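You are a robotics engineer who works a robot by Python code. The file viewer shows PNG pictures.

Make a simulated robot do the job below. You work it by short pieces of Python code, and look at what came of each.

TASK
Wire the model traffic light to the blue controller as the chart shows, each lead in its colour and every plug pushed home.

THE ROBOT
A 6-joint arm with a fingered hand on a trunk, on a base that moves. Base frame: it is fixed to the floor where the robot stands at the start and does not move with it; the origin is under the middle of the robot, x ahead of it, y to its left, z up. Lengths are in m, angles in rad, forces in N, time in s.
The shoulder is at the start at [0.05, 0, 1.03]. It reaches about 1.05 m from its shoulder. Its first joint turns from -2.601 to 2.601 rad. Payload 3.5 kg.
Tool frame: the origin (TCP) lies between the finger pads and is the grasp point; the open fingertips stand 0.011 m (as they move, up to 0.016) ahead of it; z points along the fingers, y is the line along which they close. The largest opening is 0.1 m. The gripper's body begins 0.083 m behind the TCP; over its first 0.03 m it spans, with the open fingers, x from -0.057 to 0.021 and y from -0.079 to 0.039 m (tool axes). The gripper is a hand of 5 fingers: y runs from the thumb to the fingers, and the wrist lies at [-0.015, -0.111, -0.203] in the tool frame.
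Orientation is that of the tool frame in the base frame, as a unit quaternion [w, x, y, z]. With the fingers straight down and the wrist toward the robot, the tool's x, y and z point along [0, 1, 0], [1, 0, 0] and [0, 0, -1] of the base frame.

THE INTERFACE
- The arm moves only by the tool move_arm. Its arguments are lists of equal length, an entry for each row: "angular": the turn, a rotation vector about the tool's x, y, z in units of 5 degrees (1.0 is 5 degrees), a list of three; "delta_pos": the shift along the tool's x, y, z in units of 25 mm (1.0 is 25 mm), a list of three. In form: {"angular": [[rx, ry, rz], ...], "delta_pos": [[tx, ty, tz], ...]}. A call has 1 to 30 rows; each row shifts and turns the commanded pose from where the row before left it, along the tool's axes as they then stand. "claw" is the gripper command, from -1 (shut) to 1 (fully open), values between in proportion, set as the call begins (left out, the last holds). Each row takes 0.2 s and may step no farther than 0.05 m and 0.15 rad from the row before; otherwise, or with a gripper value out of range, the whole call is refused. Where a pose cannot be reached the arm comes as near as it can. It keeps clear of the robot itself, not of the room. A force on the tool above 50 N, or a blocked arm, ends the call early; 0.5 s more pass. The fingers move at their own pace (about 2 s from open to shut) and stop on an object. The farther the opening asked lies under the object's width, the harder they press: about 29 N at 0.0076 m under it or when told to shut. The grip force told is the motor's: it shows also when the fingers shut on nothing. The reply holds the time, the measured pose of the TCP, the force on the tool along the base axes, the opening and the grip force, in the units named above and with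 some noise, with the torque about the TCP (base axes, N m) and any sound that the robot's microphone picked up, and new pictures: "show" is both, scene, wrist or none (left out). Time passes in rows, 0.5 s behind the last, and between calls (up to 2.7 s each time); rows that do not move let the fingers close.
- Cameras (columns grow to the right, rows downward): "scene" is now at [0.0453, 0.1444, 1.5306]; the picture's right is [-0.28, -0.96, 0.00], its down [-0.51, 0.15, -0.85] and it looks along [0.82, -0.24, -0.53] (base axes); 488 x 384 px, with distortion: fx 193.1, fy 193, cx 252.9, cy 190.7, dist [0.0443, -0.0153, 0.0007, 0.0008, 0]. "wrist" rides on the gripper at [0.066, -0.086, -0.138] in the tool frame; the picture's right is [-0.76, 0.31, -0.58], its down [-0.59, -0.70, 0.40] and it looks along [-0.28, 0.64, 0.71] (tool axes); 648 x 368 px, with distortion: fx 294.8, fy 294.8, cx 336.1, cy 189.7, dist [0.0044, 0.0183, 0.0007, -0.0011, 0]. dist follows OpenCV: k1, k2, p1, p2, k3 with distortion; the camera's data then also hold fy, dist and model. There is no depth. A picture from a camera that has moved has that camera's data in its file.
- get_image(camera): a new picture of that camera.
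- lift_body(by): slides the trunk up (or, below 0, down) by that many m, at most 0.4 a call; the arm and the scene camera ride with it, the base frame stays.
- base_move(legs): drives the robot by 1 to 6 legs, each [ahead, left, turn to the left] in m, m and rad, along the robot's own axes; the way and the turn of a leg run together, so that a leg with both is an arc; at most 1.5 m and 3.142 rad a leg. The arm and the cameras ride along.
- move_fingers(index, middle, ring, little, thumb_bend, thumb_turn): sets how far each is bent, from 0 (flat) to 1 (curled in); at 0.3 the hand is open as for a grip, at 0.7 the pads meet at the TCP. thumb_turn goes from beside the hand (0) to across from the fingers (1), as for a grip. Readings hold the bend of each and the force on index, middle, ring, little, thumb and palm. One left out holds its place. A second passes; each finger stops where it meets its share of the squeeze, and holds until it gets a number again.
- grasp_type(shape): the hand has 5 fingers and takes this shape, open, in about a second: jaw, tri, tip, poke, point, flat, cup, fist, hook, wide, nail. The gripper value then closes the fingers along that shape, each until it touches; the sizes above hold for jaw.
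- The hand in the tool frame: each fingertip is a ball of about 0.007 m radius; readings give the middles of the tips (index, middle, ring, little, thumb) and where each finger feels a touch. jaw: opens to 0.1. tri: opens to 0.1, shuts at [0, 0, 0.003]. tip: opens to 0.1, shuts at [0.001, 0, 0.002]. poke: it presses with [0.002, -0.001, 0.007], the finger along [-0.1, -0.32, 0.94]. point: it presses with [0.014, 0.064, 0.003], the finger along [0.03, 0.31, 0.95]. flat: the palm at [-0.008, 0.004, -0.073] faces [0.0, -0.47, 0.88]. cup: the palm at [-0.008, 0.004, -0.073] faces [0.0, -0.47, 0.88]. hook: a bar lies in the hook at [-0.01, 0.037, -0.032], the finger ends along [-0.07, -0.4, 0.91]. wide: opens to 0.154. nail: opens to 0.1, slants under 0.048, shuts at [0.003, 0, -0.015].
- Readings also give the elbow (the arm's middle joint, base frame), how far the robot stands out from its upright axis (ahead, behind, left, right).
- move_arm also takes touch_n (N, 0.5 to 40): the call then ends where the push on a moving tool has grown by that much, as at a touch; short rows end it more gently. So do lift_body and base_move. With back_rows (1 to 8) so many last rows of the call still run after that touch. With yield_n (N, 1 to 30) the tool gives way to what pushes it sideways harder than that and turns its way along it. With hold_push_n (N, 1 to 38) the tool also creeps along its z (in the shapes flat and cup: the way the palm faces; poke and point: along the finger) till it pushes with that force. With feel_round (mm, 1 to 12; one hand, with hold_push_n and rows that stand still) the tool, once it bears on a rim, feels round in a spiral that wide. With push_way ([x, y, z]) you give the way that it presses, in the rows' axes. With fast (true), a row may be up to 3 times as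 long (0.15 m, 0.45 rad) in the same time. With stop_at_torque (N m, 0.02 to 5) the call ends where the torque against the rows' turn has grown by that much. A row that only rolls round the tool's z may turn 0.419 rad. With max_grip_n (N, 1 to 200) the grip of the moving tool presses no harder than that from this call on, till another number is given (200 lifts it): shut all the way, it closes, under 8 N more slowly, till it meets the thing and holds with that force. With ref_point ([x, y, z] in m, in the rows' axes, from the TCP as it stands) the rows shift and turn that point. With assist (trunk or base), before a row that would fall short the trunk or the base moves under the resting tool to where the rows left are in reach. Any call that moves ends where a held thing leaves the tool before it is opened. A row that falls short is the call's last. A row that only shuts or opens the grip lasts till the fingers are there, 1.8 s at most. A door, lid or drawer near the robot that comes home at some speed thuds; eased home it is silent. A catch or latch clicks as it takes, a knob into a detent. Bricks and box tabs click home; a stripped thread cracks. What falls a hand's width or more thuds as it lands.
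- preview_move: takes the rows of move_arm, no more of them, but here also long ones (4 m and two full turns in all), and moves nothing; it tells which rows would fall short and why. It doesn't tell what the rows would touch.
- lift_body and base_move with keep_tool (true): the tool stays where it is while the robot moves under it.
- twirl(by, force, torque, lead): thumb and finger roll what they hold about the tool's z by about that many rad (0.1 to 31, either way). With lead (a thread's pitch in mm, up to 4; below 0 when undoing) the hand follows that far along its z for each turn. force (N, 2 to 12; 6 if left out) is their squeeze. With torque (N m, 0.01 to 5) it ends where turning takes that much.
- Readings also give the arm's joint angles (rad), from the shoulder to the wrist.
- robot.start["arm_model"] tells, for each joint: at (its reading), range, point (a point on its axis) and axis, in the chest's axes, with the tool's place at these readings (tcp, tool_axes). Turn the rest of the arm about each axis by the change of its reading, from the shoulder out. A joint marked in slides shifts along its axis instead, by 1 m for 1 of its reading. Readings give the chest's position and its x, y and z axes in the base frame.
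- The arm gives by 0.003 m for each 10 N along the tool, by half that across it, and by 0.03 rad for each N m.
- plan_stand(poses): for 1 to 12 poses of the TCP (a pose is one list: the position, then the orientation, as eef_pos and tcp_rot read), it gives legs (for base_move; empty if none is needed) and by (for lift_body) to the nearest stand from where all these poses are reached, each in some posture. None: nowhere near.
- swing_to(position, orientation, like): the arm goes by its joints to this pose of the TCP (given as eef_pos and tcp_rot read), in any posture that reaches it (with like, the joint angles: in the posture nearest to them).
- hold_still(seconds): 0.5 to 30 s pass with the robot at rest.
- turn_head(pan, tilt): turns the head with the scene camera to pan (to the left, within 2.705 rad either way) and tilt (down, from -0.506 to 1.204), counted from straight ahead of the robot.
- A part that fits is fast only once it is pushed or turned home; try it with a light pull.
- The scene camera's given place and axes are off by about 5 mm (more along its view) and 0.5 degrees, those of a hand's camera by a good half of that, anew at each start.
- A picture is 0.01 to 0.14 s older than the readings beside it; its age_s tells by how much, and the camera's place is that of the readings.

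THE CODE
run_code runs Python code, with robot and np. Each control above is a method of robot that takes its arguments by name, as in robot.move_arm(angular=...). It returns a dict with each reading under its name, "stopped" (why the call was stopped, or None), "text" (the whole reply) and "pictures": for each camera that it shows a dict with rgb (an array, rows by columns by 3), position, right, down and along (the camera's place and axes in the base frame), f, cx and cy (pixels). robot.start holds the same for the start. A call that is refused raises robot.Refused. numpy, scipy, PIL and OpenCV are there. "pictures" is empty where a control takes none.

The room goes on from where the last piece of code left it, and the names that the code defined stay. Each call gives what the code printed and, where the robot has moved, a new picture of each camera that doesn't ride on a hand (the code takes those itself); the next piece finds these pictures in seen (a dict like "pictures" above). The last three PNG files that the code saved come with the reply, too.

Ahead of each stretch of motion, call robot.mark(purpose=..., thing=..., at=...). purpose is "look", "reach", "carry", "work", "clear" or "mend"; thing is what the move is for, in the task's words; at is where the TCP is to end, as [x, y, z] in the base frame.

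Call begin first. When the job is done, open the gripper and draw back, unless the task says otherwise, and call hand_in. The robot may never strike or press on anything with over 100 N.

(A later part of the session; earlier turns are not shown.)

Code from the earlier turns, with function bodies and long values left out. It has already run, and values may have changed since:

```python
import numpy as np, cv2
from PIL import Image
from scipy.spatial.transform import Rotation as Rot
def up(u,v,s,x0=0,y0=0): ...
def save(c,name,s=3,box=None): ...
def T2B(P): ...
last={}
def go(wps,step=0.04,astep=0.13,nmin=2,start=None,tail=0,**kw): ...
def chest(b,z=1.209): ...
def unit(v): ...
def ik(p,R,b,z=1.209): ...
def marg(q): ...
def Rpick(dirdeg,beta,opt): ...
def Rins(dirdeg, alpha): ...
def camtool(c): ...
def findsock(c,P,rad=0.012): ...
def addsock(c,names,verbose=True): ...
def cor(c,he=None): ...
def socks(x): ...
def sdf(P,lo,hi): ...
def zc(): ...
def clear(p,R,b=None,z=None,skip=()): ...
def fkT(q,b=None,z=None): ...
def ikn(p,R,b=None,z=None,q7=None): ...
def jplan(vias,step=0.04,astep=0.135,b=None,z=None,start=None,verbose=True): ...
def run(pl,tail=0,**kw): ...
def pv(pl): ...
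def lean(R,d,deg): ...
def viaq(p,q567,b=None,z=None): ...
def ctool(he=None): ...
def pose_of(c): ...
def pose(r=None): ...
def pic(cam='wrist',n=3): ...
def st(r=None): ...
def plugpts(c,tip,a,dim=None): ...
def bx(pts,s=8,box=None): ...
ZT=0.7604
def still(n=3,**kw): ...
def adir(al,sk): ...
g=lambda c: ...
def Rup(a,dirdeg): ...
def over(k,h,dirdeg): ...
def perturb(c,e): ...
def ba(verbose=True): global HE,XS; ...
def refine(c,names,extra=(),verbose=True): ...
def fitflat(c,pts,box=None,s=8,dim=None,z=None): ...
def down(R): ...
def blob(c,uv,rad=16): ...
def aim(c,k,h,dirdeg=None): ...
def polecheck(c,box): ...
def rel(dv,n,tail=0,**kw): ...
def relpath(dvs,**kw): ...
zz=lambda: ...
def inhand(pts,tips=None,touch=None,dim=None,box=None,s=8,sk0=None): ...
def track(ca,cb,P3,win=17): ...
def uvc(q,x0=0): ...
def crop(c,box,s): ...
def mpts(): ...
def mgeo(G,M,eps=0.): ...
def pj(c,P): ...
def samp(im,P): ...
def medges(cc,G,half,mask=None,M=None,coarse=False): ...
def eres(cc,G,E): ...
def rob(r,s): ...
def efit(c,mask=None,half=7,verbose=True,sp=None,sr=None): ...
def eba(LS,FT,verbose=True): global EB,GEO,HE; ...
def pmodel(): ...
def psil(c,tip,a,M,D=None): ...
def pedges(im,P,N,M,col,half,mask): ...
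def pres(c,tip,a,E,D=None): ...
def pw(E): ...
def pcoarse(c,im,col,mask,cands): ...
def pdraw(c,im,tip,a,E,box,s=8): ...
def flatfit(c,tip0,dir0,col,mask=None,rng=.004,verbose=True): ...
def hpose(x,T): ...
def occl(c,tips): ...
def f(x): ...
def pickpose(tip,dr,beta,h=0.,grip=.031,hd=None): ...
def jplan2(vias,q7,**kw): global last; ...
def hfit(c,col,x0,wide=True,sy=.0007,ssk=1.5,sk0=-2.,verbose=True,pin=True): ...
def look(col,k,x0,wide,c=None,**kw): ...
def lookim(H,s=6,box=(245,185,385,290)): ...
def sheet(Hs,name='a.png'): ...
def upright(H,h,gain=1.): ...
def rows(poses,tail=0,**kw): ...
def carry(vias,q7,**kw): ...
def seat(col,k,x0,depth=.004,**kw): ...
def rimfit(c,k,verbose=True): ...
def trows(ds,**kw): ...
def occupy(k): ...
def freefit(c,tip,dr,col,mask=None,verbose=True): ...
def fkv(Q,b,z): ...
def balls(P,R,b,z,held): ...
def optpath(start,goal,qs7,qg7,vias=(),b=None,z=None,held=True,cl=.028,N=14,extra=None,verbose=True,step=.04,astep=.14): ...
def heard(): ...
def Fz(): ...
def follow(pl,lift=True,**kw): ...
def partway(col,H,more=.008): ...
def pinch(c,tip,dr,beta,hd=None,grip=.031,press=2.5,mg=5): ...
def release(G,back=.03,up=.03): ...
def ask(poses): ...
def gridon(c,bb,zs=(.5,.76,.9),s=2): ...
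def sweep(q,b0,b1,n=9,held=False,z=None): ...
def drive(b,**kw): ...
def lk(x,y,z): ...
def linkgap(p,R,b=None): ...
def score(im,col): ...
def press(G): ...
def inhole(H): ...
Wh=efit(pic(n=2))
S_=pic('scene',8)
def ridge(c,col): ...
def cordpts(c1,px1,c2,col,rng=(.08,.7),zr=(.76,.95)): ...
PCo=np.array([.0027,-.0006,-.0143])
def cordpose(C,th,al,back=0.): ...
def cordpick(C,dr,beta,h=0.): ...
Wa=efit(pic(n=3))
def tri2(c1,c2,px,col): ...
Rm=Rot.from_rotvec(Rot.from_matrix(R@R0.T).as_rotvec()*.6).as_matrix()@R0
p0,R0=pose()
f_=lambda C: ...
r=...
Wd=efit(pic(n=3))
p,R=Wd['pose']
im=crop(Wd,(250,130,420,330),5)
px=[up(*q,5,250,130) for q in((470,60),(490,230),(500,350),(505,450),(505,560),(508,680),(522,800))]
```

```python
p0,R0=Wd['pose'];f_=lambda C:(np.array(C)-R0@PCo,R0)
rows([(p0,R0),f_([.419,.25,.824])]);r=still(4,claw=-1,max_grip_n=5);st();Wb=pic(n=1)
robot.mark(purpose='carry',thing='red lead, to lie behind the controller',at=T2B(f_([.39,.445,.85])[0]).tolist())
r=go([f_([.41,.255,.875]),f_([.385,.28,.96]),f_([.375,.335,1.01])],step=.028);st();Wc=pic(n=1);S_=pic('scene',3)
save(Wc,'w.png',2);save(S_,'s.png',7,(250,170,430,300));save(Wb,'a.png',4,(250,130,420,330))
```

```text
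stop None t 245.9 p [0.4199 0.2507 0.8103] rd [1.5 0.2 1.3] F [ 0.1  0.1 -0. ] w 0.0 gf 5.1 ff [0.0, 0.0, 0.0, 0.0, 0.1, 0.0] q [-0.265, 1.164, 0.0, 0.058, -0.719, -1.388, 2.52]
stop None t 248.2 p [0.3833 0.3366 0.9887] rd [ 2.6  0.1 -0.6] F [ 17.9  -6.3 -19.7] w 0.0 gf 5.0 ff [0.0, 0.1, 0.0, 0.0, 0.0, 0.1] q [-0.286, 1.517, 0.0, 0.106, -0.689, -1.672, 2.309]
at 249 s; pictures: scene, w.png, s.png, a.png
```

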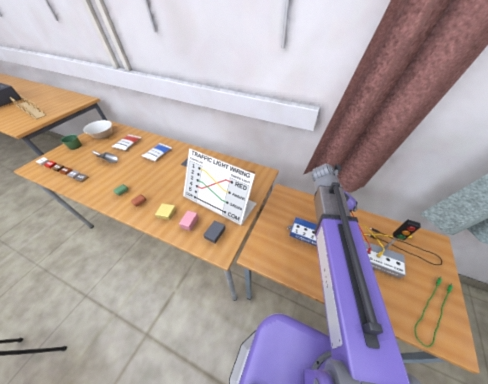

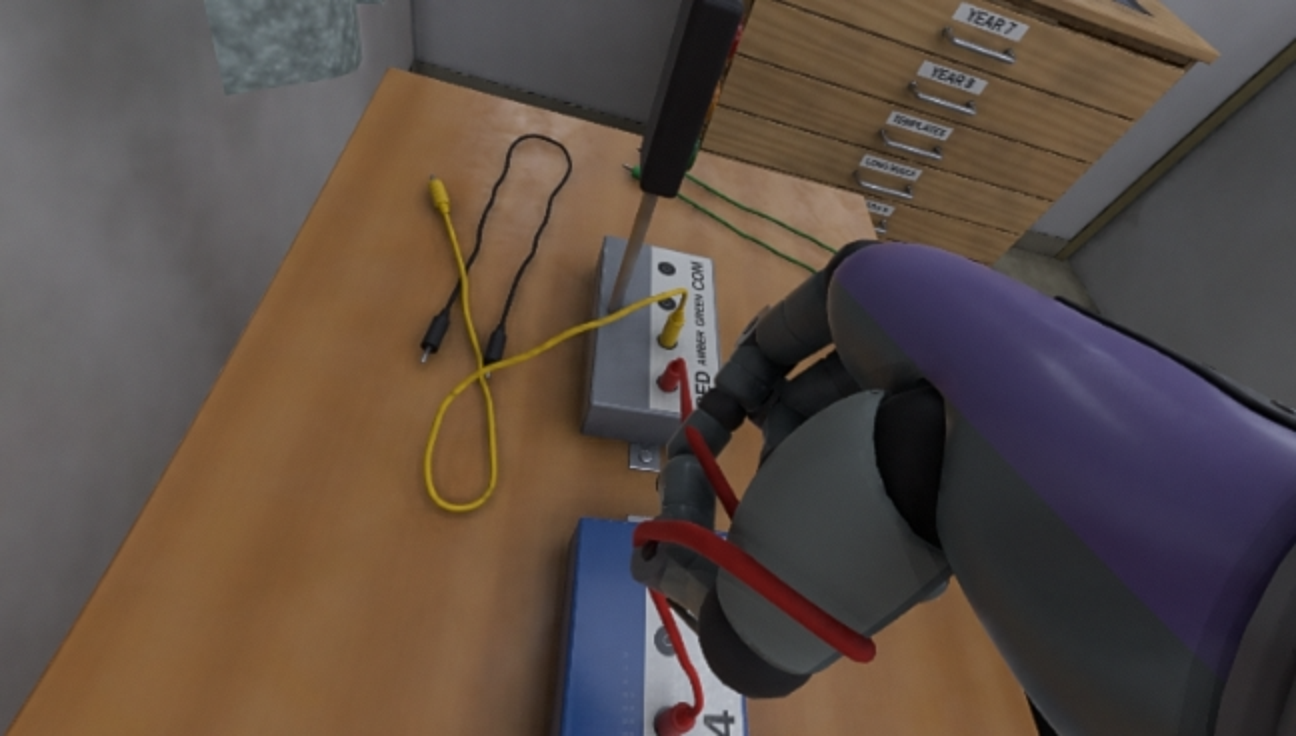

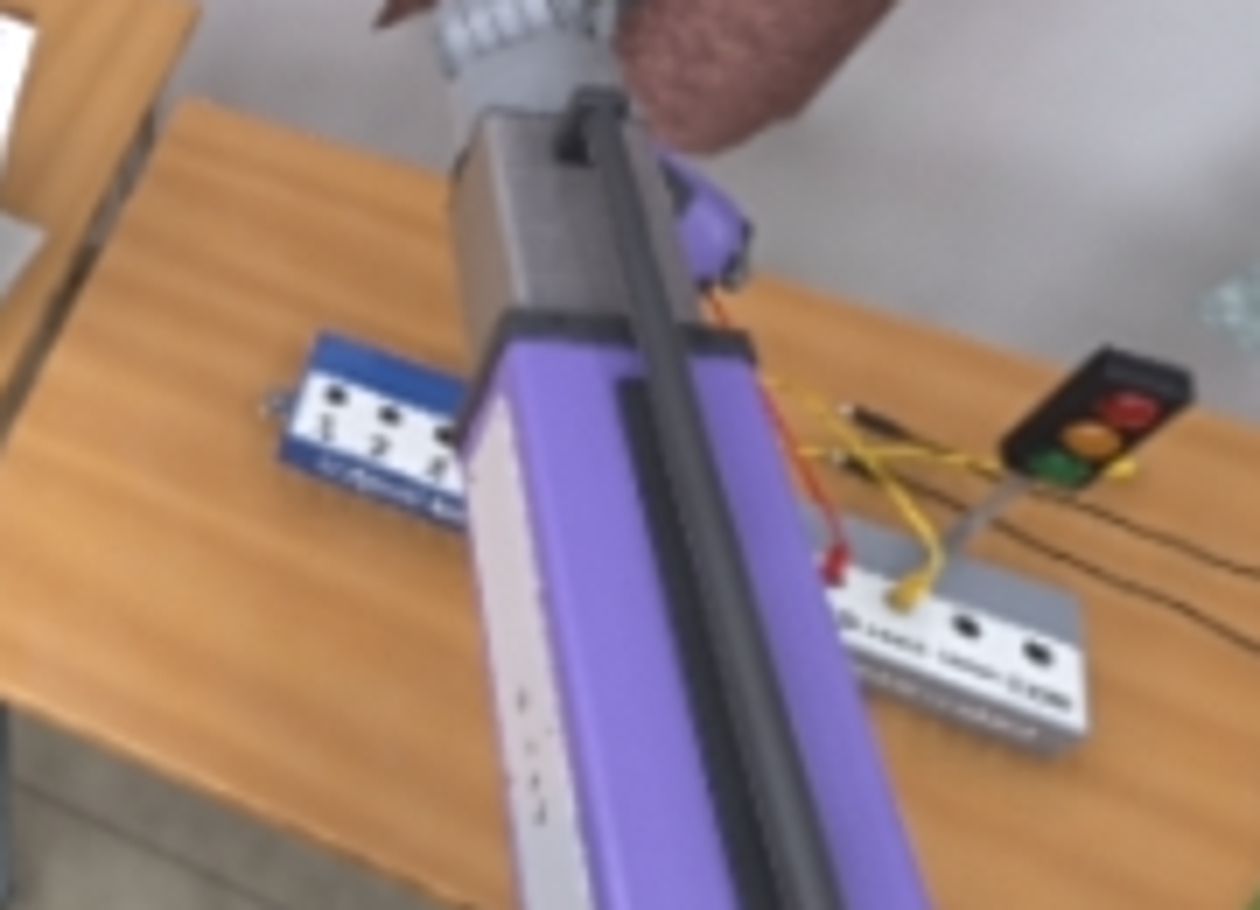

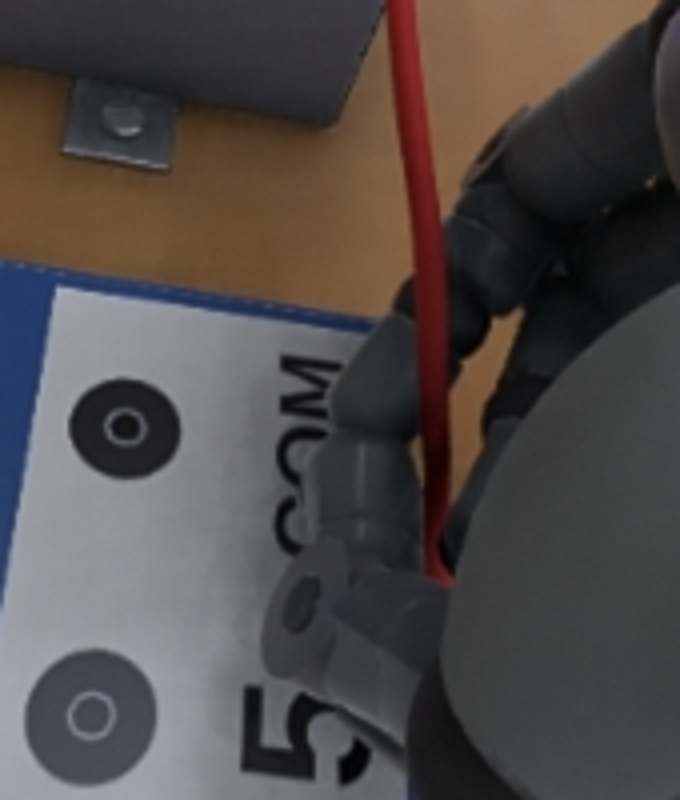

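```python
robot.mark(purpose='mend',thing='slacken the red lead',at=T2B(f_([.425,.385,.905])[0]).tolist())
r=go([f_([.408,.33,.97]),f_([.42,.36,.935]),f_([.425,.385,.905])],step=.025);st();Wc=efit(pic(n=2));S_=pic('scene',3)
save(Wc,'w.png',2);save(S_,'s.png',7,(250,170,430,300))
```

```text
stop None t 251.4 p [0.421  0.3885 0.8976] rd [1.5 0.5 1.5] F [-0.5 -1.1 -0.9] w 0.0 gf 5.1 ff [0.1, 0.1, 0.1, 0.1, 0.1, 0.0] q [-0.211, 1.372, 0.0, 0.159, -0.733, -1.51, 2.34]
efit n 55 inl 0.98 med 0.09 tcp shift [0.5 0.4 0.5] rot [ 0.7 -2.8  0.4]
at 251 s; pictures: scene, w.png, s.png
```

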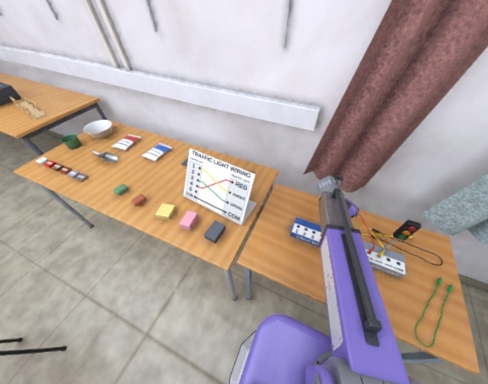

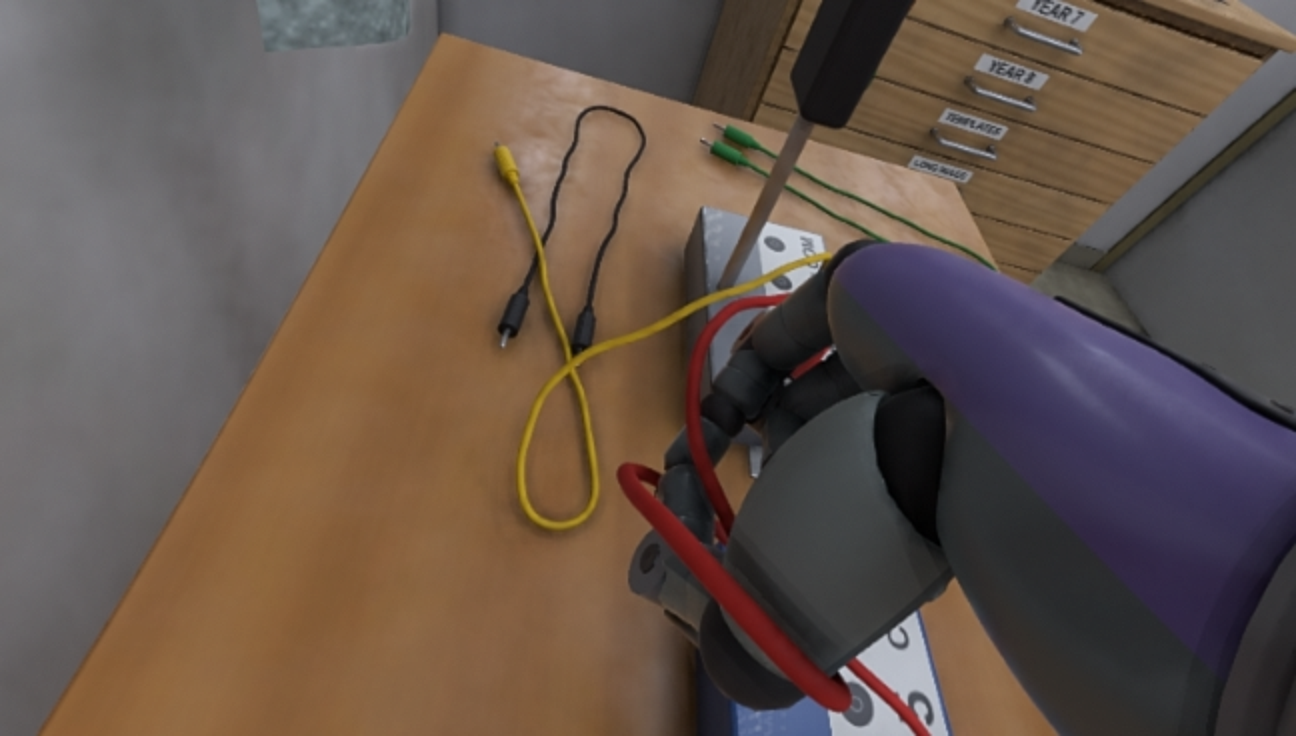

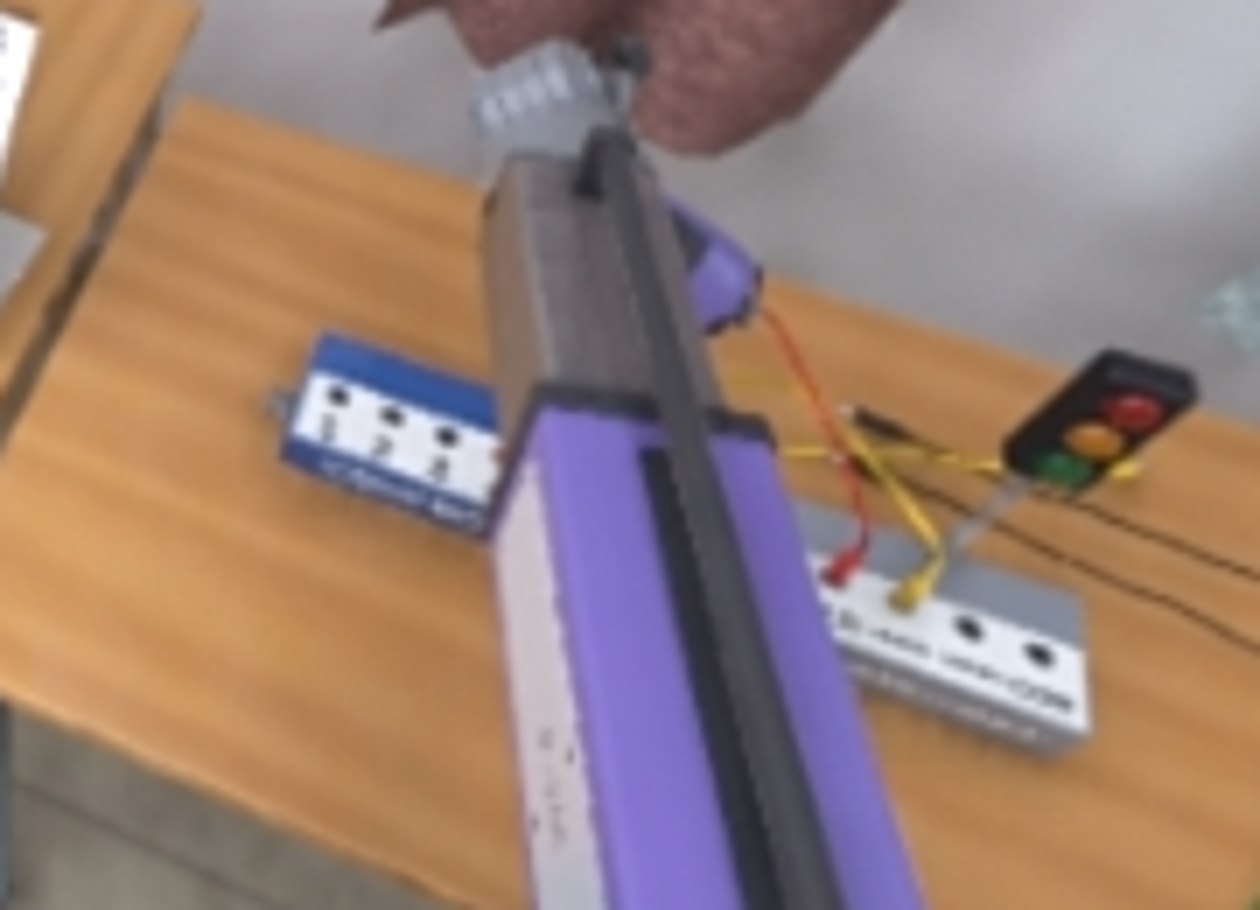

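```python
r=go([f_([.425,.395,.885])],step=.006,claw=.5,tail=2);st();Wc=efit(pic(n=2));S_=pic('scene',3)
save(Wc,'w.png',2);save(S_,'s.png',7,(250,170,430,300));print(last['fingertips'],last['touch'])
```

```text
stop None t 253.1 p [0.4256 0.3961 0.8725] rd [ 1.7  1.5 -1.7] F [-0.3 -0.   0.2] w 0.075 gf 0.0 ff [0.0, 0.0, 0.0, 0.1, 0.1, 0.1] q [-0.195, 1.339, 0.0, 0.173, -0.719, -1.475, 2.356]
efit n 71 inl 0.94 med 0.09 tcp shift [ 1.   1.7 -0.1] rot [ 3.5 -2.7  0.4]
Traceback (most recent call last):
  File "code143", line 2, in <module>
    save(Wc,'w.png',2);save(S_,'s.png',7,(250,170,430,300));print(last['fingertips'],last['touch'])
                                                                                     ~~~~^^^^^^^^^
KeyError: 'touch'
at 253 s; pictures: scene, w.png, s.png
```

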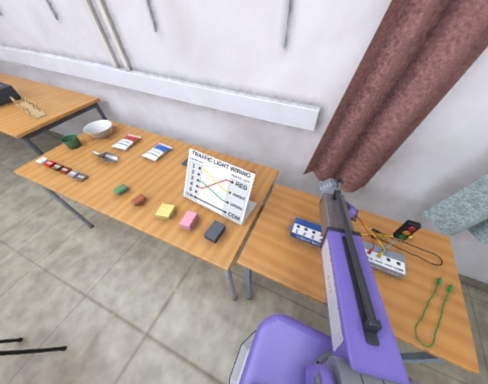

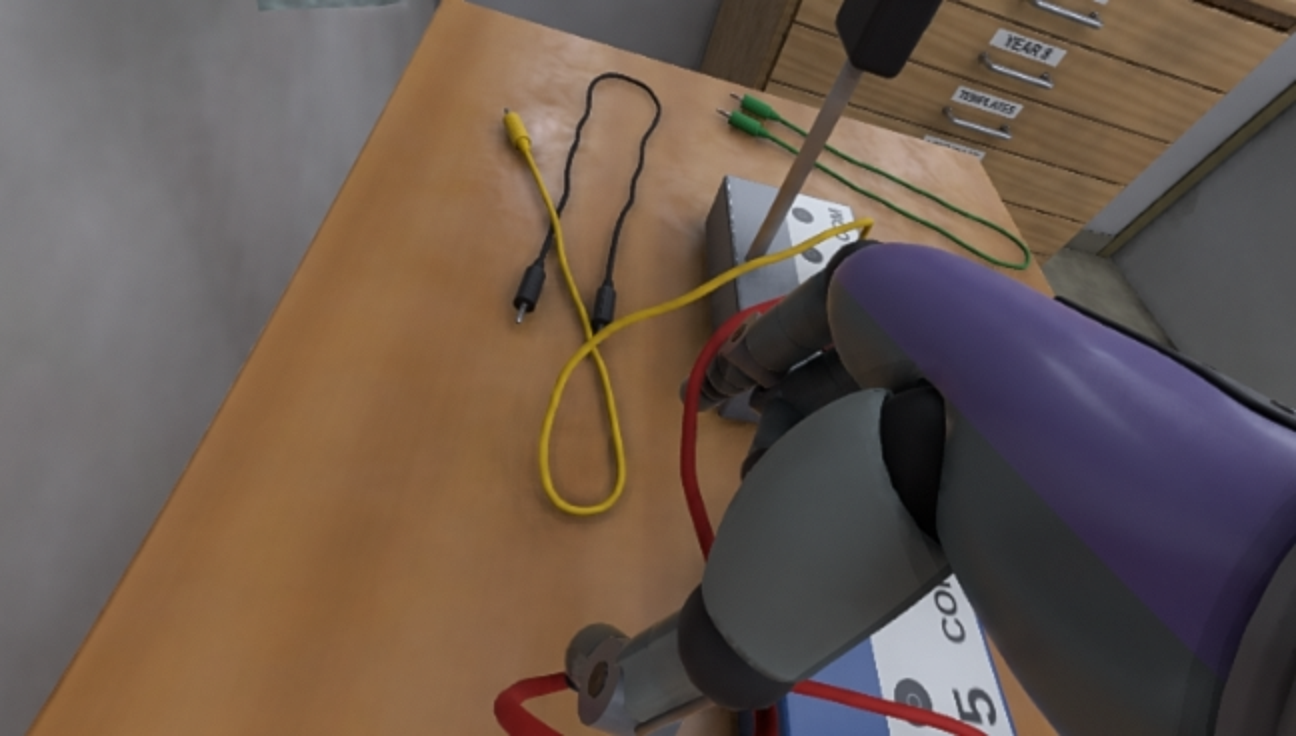

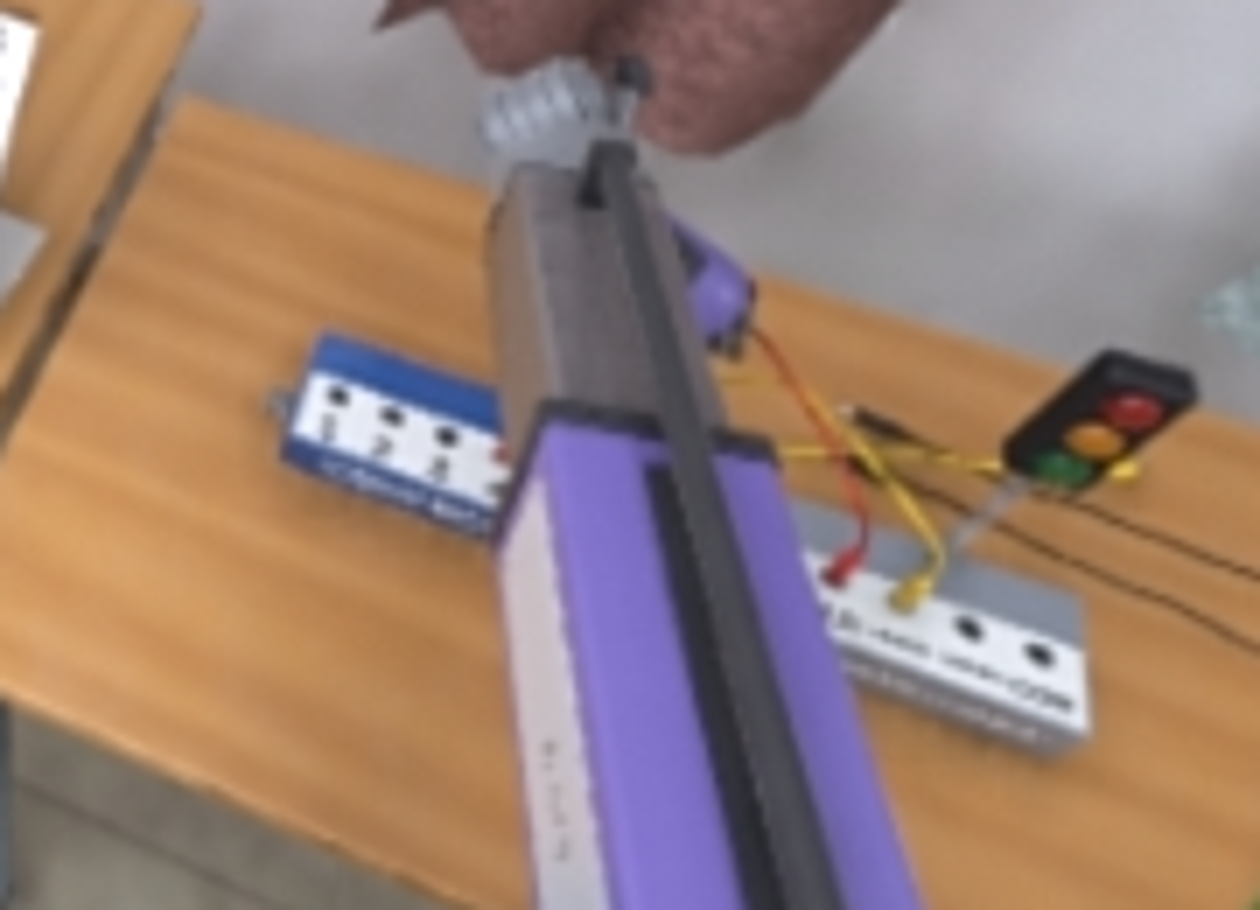

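```python
robot.mark(purpose='clear',thing='red lead',at=T2B(f_([.428,.39,.94])[0]).tolist())
r=go([f_([.428,.39,.94])],step=.008,claw=.8,touch_n=2);st();Wc=efit(pic(n=2));S_=pic('scene',3)
save(Wc,'w.png',2);save(S_,'s.png',7,(250,170,430,300))
```

```text
stop None t 255.7 p [0.4301 0.3916 0.9246] rd [0.6 0.4 0.2] F [ 0.4 -1.2 -0.4] w 0.0906 gf 0.2 ff [0.0, 0.0, 0.1, 0.1, 0.0, 0.0] q [-0.19, 1.417, 0.0, 0.157, -0.714, -1.531, 2.302]
efit n 38 inl 1.0 med 0.08 tcp shift [ 0.1  1.2 -0.3] rot [ 3.5 -0.6 -0.1]
at 256 s; pictures: scene, w.png, s.png
```

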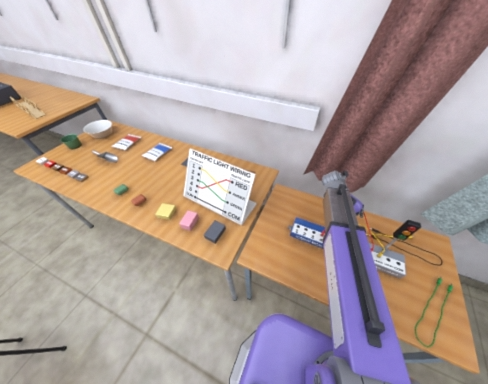

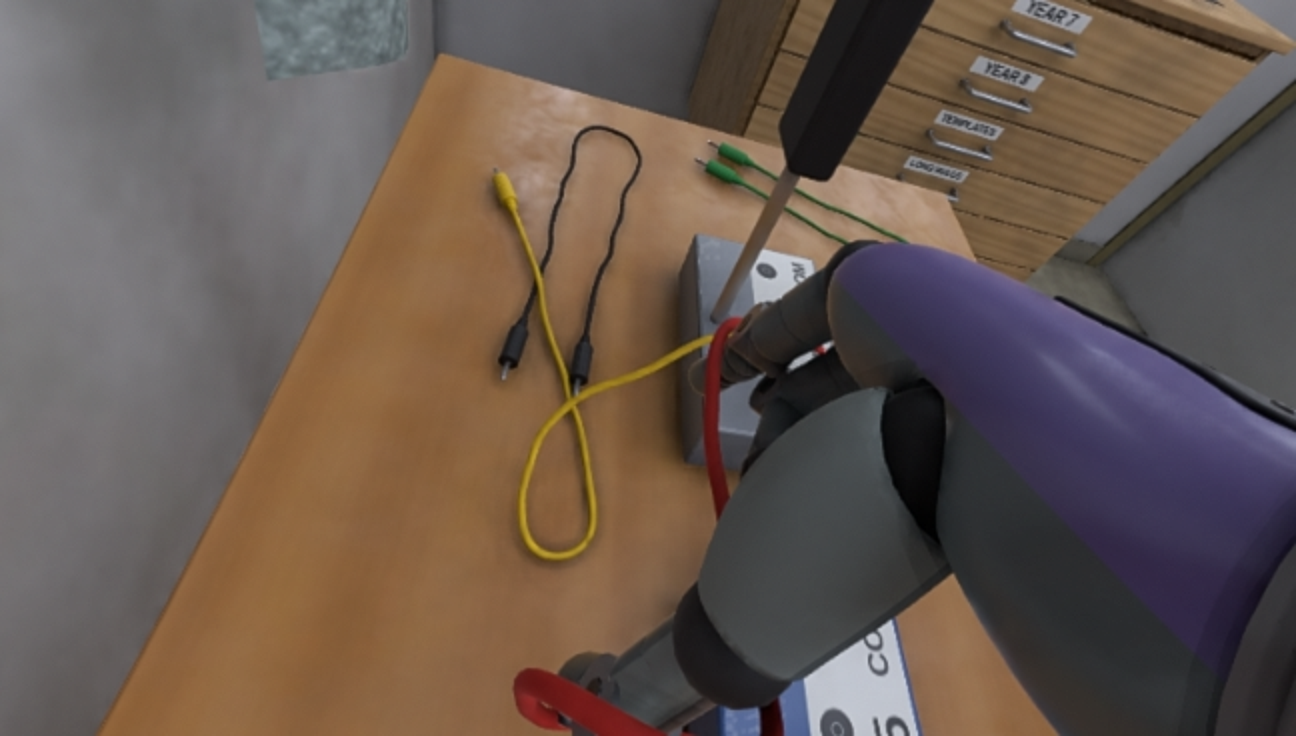

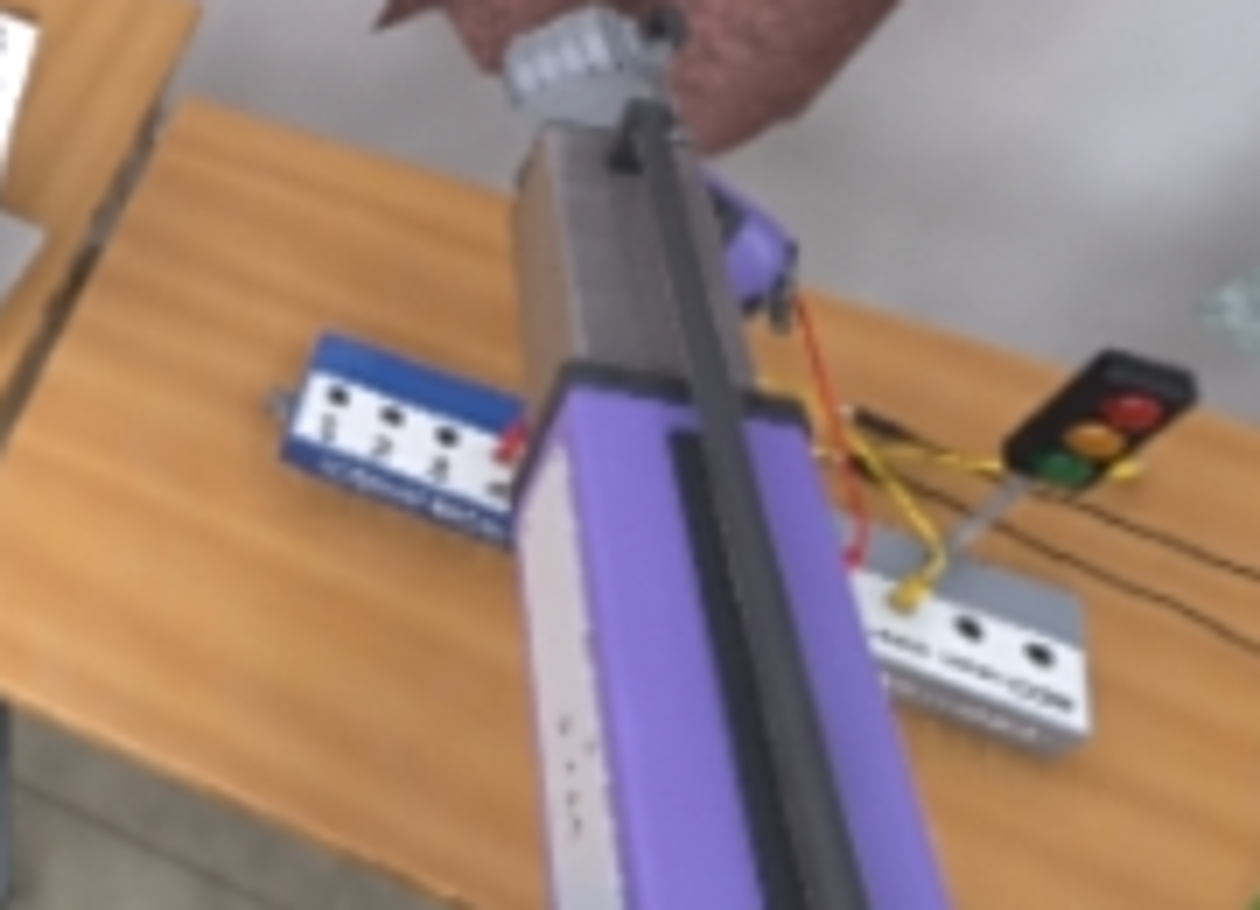

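```python
Wn=pic('wrist',n=3); Sn=pic('scene',n=3)
save(Wn,'a.png',2); save(Sn,'b.png',3)
print(pose()); print({k:last[k] for k in last if k not in('pictures','text')})
```

```text
(array([0.4301, 0.3916, 0.9246]), array([[ 0.32  ,  0.9405,  0.1142],
       [ 0.8835, -0.3397,  0.3225],
       [ 0.3421, -0.0023, -0.9396]]))
{'stopped': None, 't': 255.7, 'eef_pos': [1.3207, -0.1346, 0.9248], 'tcp_rot': [-0.036, 0.965, 0.199, 0.17], 'wrist_force': [-0.6, -1.1, -0.4], 'ft_torque': [0.04, 0.01, 0.0], 'gripper_width': 0.0906, 'gripper_force': 0.2, 'shape': 'nail', 'bend': [0.34, 0.91, 0.94, 0.96, 0.34, 0.98], 'finger forces': [0.0, 0.0, 0.1, 0.1, 0.0, 0.0], 'fingertips': [[0.0006, 0.0507, 0.001], [-0.0092, -0.0118, -0.0334], [-0.0234, -0.0165, -0.0405], [-0.033, -0.0157, -0.0498], [0.0005, -0.0533, 0.0029]], 'joint angles': [-0.19, 1.417, 0.0, 0.157, -0.714, -1.531, 2.302], 'elbow': [1.1442, -0.1454, 1.1276], "joints allow a turn about the tool's z of": [0.873, -1.745], 'trunk travel left (down, up)': [-0.704, 0.006], 'robot x, y, heading': [0.8016, -0.6135, 0.757], 'stands out': [0.773, 0.333, 0.316, 0.318], 'chest position': [0.7991, -0.6124, 1.2094], 'chest axes': [[0.7252, 0.6886, -0.0008], [-0.6886, 0.7251, -0.0008], [0.0, 0.0011, 1.0]], 'head pan, tilt': [0.401, 0.848]}
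at 256 s; pictures: a.png, b.png
```

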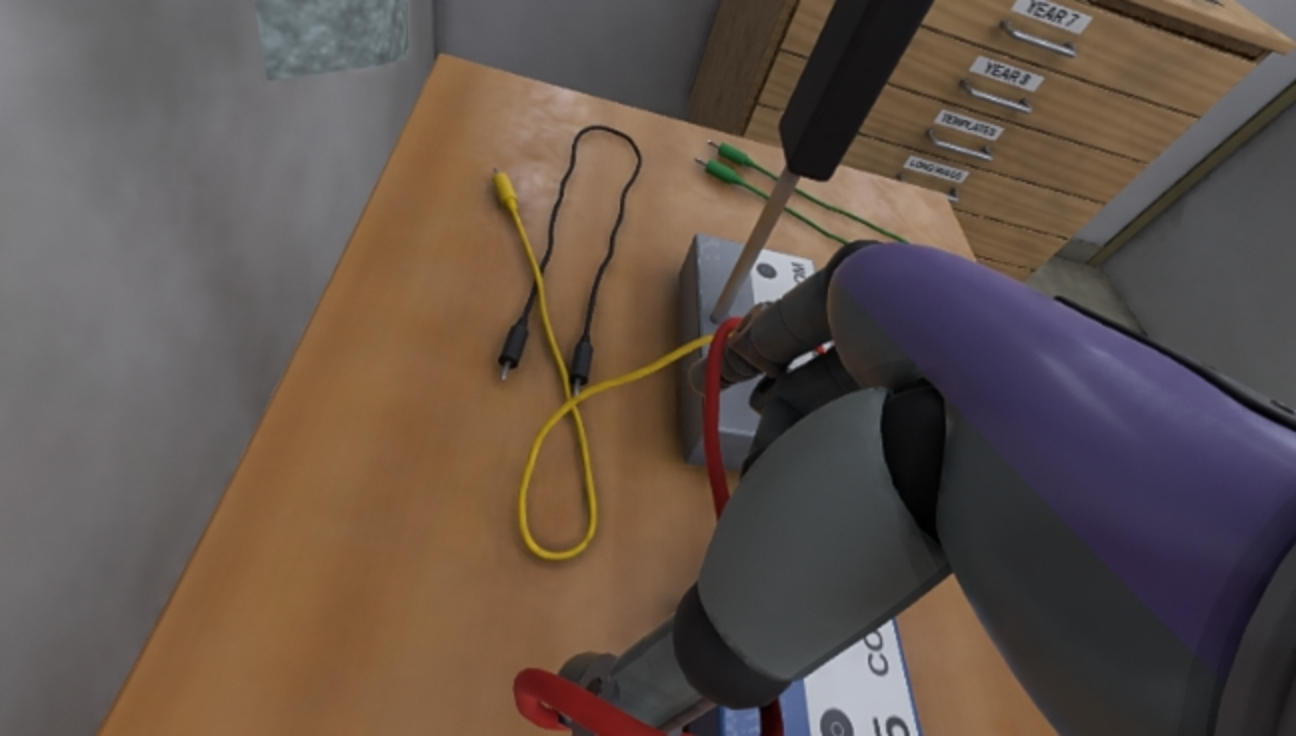

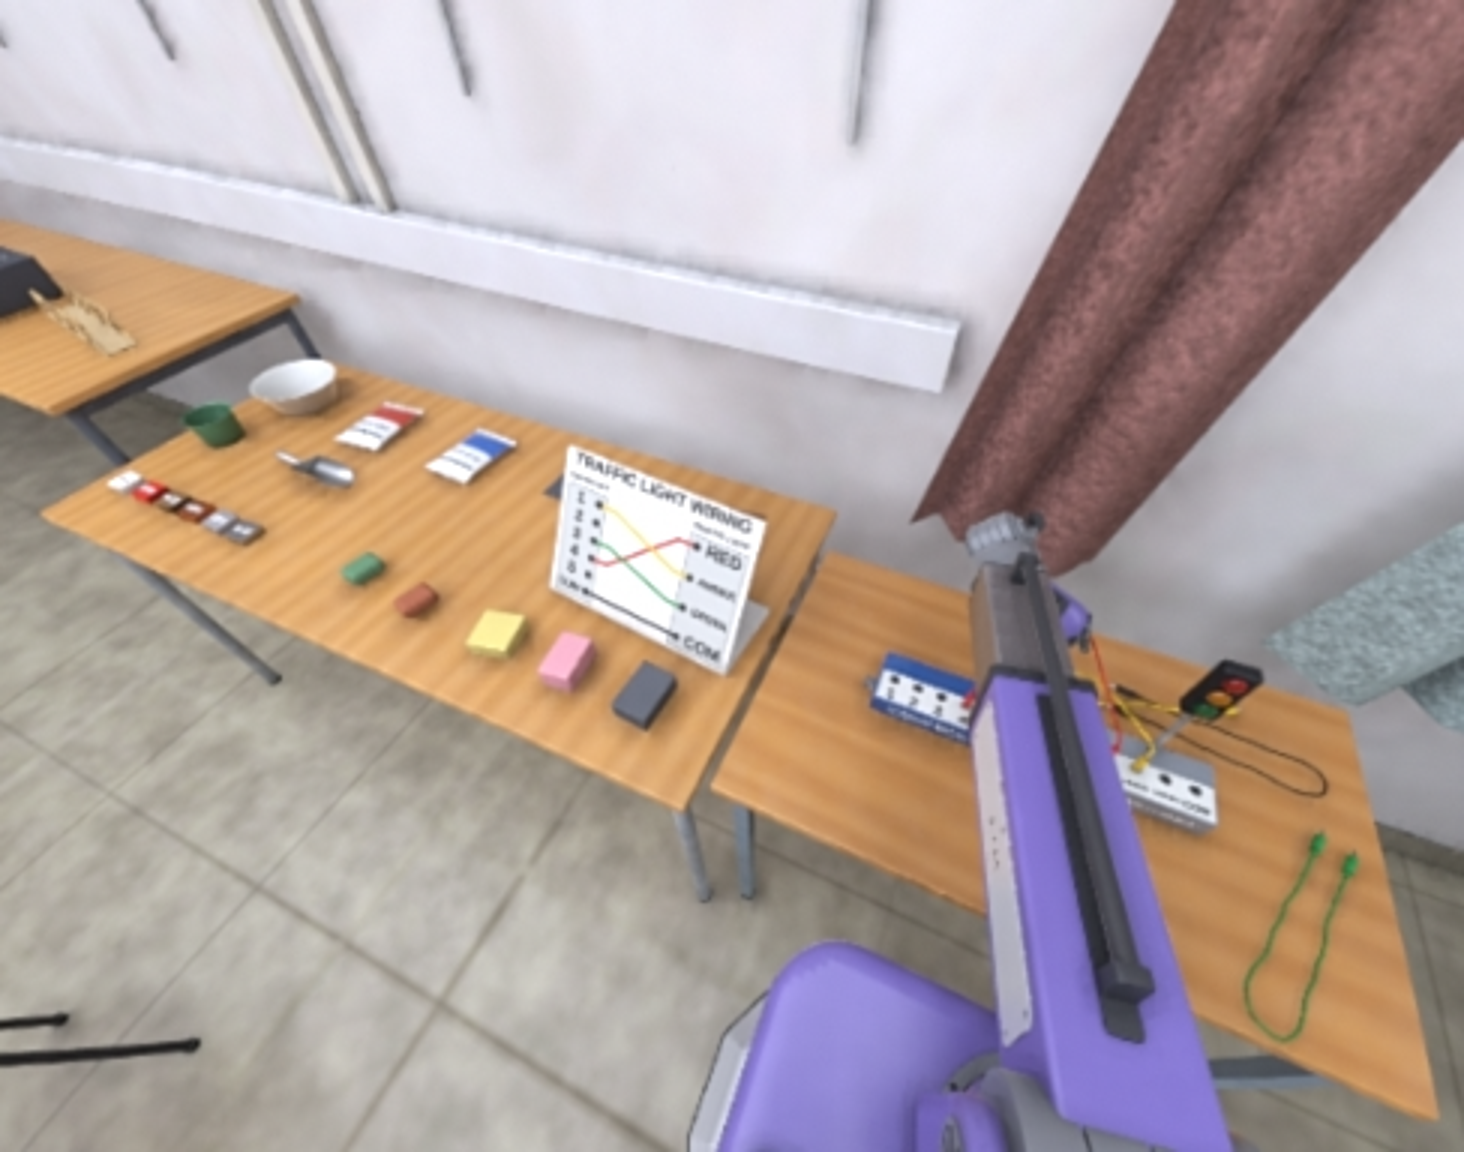

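```python
save(Wn,'a.png',5,(230,120,450,368)); save(Sn,'b.png',10,(300,180,430,290))
```

```text
at 256 s; pictures: a.png, b.png
```

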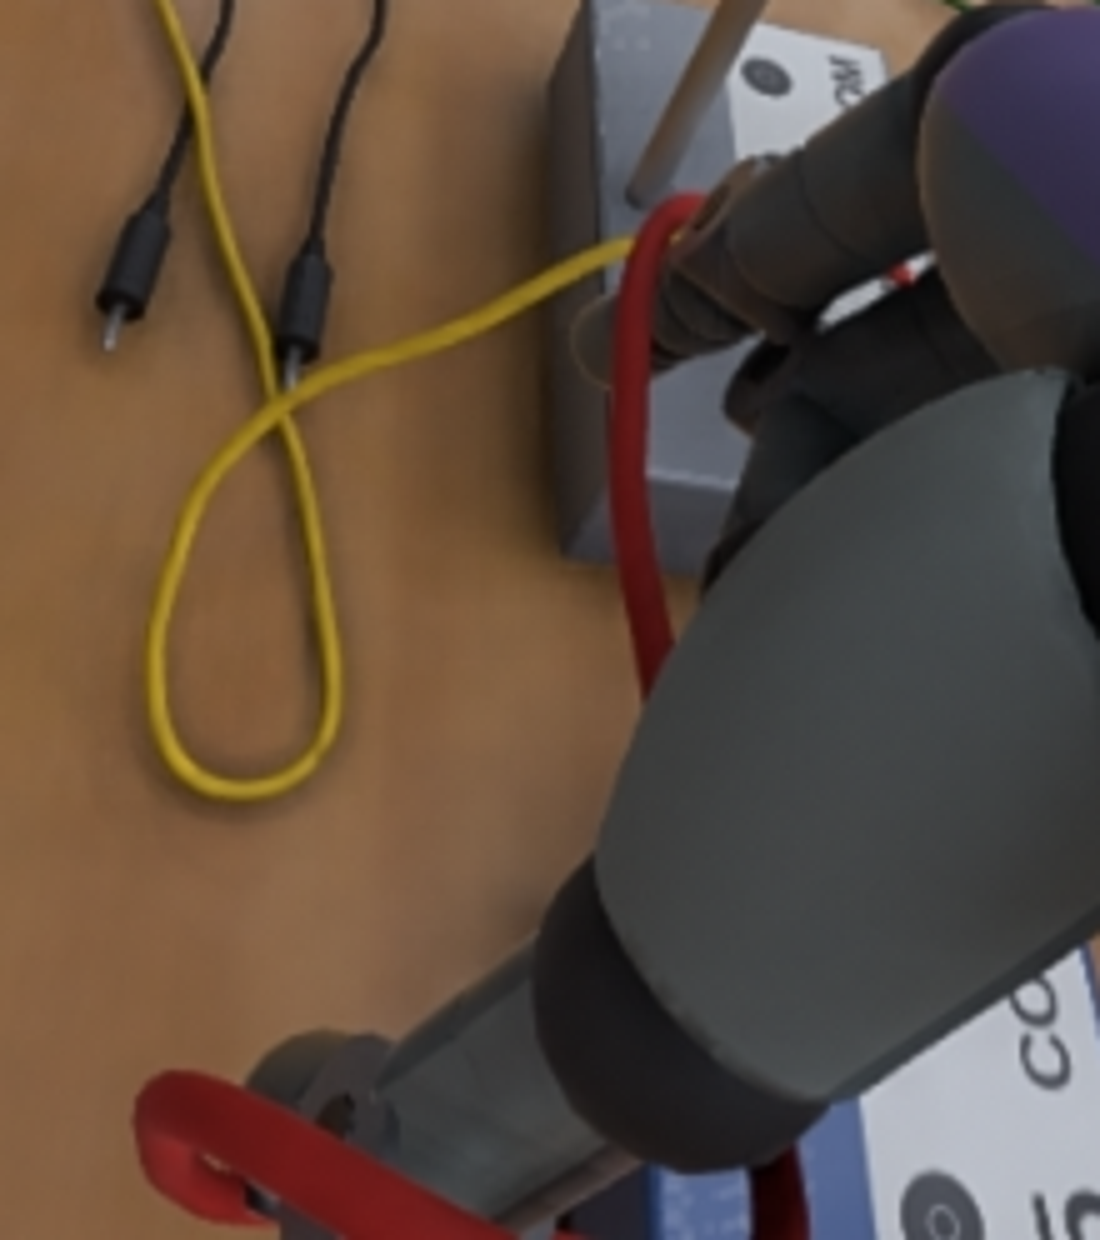

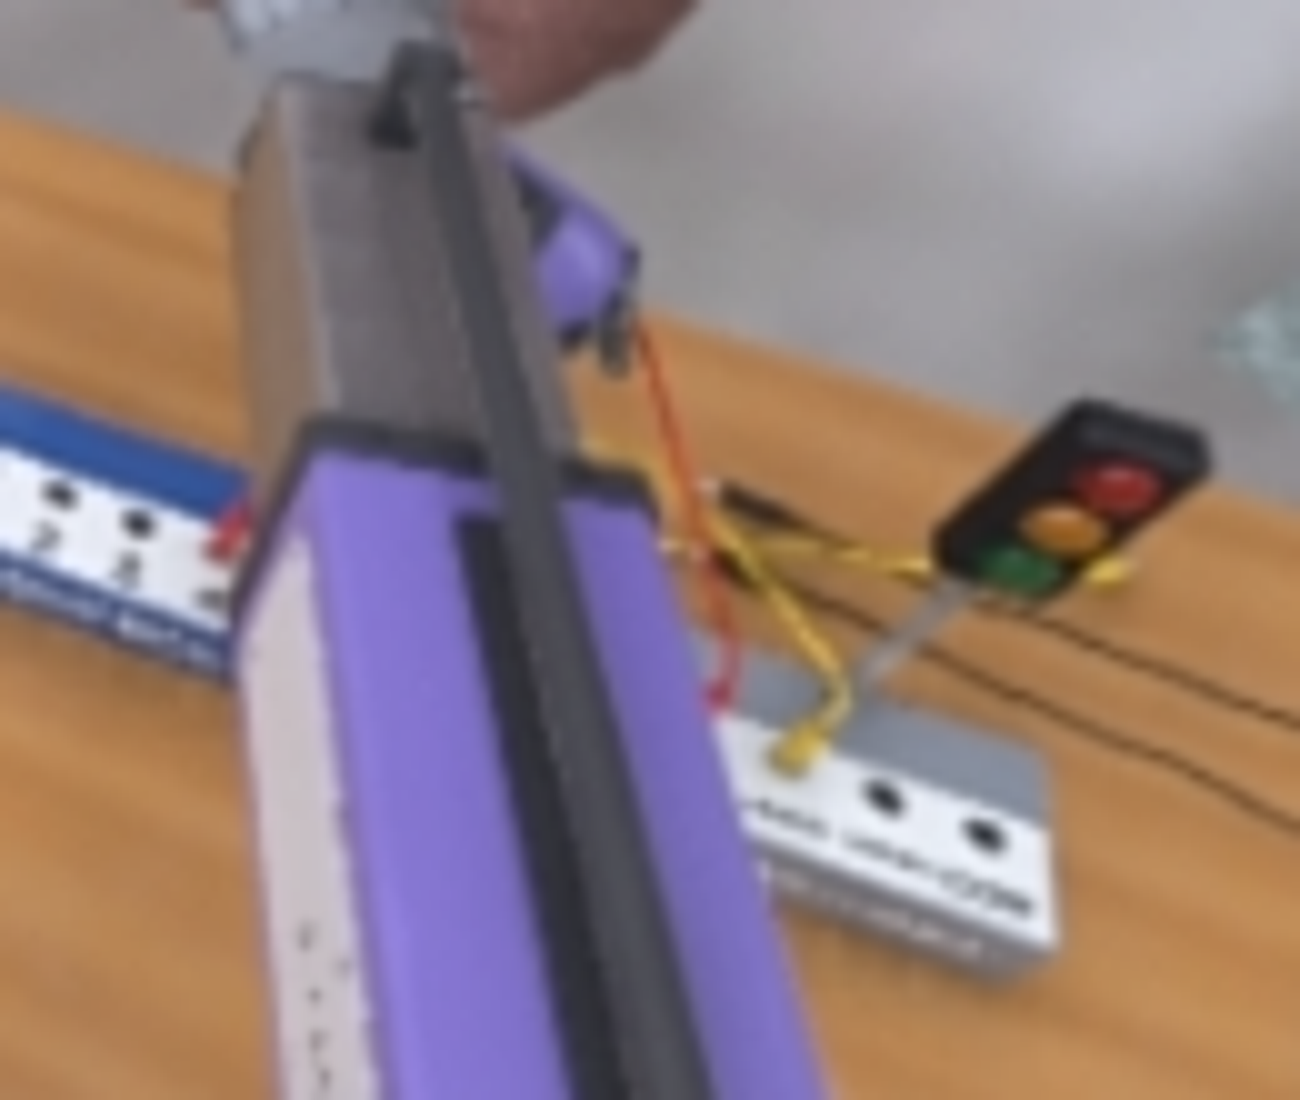

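```python
for dr,be,P in [(70,-5,(.435,.38,1.0)),(70,-12,(.435,.38,1.0)),(80,-12,(.435,.38,1.0)),(90,-15,(.435,.38,1.0)),(80,-12,(.435,.38,1.06))]:
    R=Rpick(dr,be,'A');print(dr,be,np.round(ikn(np.array(P),R,q7=2.3),2) if True else '',clear(np.array(P),R))
```

```text
70 -5 [-0.13  1.56  0.    0.21 -0.56 -1.91  1.93] [(0.125, 'head', 'idx'), (0.137, 'archY', 'idx'), (0.144, 'curt', 'cam'), (0.146, 'archR', 'idx'), (0.155, 'arch4', 'thumb'), (0.159, 'pole', 'idx'), (0.204, 'plug4', 'thumb'), (0.206, 'ctrl', 'idx'), (0.217, 'plugRED', 'idx'), (0.224, 'tlb', 'idx'), (0.237, 'plugAMB', 'idx'), (0.246, 'table', 'thumb'), (0.343, 'chart', 'wrist'), (0.402, 'curt2', 'idx')]
70 -12 [-0.12  1.56  0.    0.23 -0.53 -1.99  1.85] [(0.125, 'head', 'idx'), (0.129, 'curt', 'cam'), (0.136, 'archY', 'idx'), (0.147, 'archR', 'idx'), (0.156, 'arch4', 'thumb'), (0.158, 'pole', 'idx'), (0.205, 'plug4', 'thumb'), (0.206, 'ctrl', 'idx'), (0.217, 'plugRED', 'idx'), (0.224, 'tlb', 'idx'), (0.237, 'plugAMB', 'idx'), (0.246, 'table', 'thumb'), (0.35, 'chart', 'wrist'), (0.395, 'curt2', 'idx')]
80 -12 [-0.13  1.56  0.    0.22 -0.59 -1.91  1.71] [(0.129, 'head', 'idx'), (0.137, 'archY', 'idx'), (0.14, 'curt', 'cam'), (0.148, 'archR', 'idx'), (0.152, 'arch4', 'thumb'), (0.161, 'pole', 'idx'), (0.202, 'plug4', 'thumb'), (0.206, 'ctrl', 'idx'), (0.219, 'plugRED', 'idx'), (0.225, 'tlb', 'idx'), (0.239, 'plugAMB', 'idx'), (0.246, 'table', 'thumb'), (0.341, 'chart', 'wrist'), (0.393, 'curt2', 'idx')]
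90 -15 [-0.14  1.56  0.    0.21 -0.63 -1.85  1.54] [(0.135, 'head', 'idx'), (0.138, 'archY', 'idx'), (0.148, 'arch4', 'thumb'), (0.148, 'curt', 'cam'), (0.149, 'archR', 'thumb'), (0.166, 'pole', 'idx'), (0.199, 'plug4', 'thumb'), (0.206, 'ctrl', 'thumb'), (0.221, 'plugRED', 'idx'), (0.225, 'tlb', 'idx'), (0.241, 'plugAMB', 'idx'), (0.245, 'table', 'thumb'), (0.334, 'chart', 'wrist'), (0.389, 'curt2', 'idx')]
80 -12 [-0.13  1.64  0.    0.22 -0.61 -1.98  1.66] [(0.137, 'head', 'idx'), (0.14, 'curt', 'cam'), (0.187, 'archY', 'idx'), (0.196, 'pole', 'idx'), (0.199, 'archR', 'idx'), (0.202, 'arch4', 'thumb'), (0.255, 'plug4', 'thumb'), (0.265, 'ctrl', 'idx'), (0.268, 'plugRED', 'idx'), (0.28, 'tlb', 'idx'), (0.286, 'plugAMB', 'idx'), (0.306, 'table', 'thumb'), (0.369, 'chart', 'wrist'), (0.393, 'curt2', 'idx')]
at 256 s; pictures: none, as the robot has not moved
```

```python
Rm=Rpick(78,-12,'A')
robot.mark(purpose='mend',thing='slip the red lead off the thumb',at=T2B(np.array([.435,.385,1.0])).tolist())
r=go([(np.array([.433,.388,.945]),Rpick(76,-6,'A')),(np.array([.435,.385,1.0]),Rm)],step=.012,astep=.08,touch_n=2.5);st()
Wn=pic('wrist',n=3);save(Wn,'a.png',2);Sn=pic('scene',n=3);save(Sn,'b.png',8,(290,160,430,290))
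```

```text
stop stopped in row 9: the force on the tool changed by as much as was aske t 258.4 p [0.4319 0.3878 0.9588] rd [ 3.1  2.3 -1.9] F [ 1.8 -0.7 -1.1] w 0.0713 gf 0.6 ff [0.0, 0.1, 0.0, 0.0, 0.0, 0.0] q [-0.127, 1.504, 0.0, 0.218, -0.574, -1.834, 1.829]
    ["stopped in row 9: the force on the tool changed by as much as was asked; the commanded pose now lies on the row's line, as far along as the tool got"]
at 258 s; pictures: scene, a.png, b.png
```

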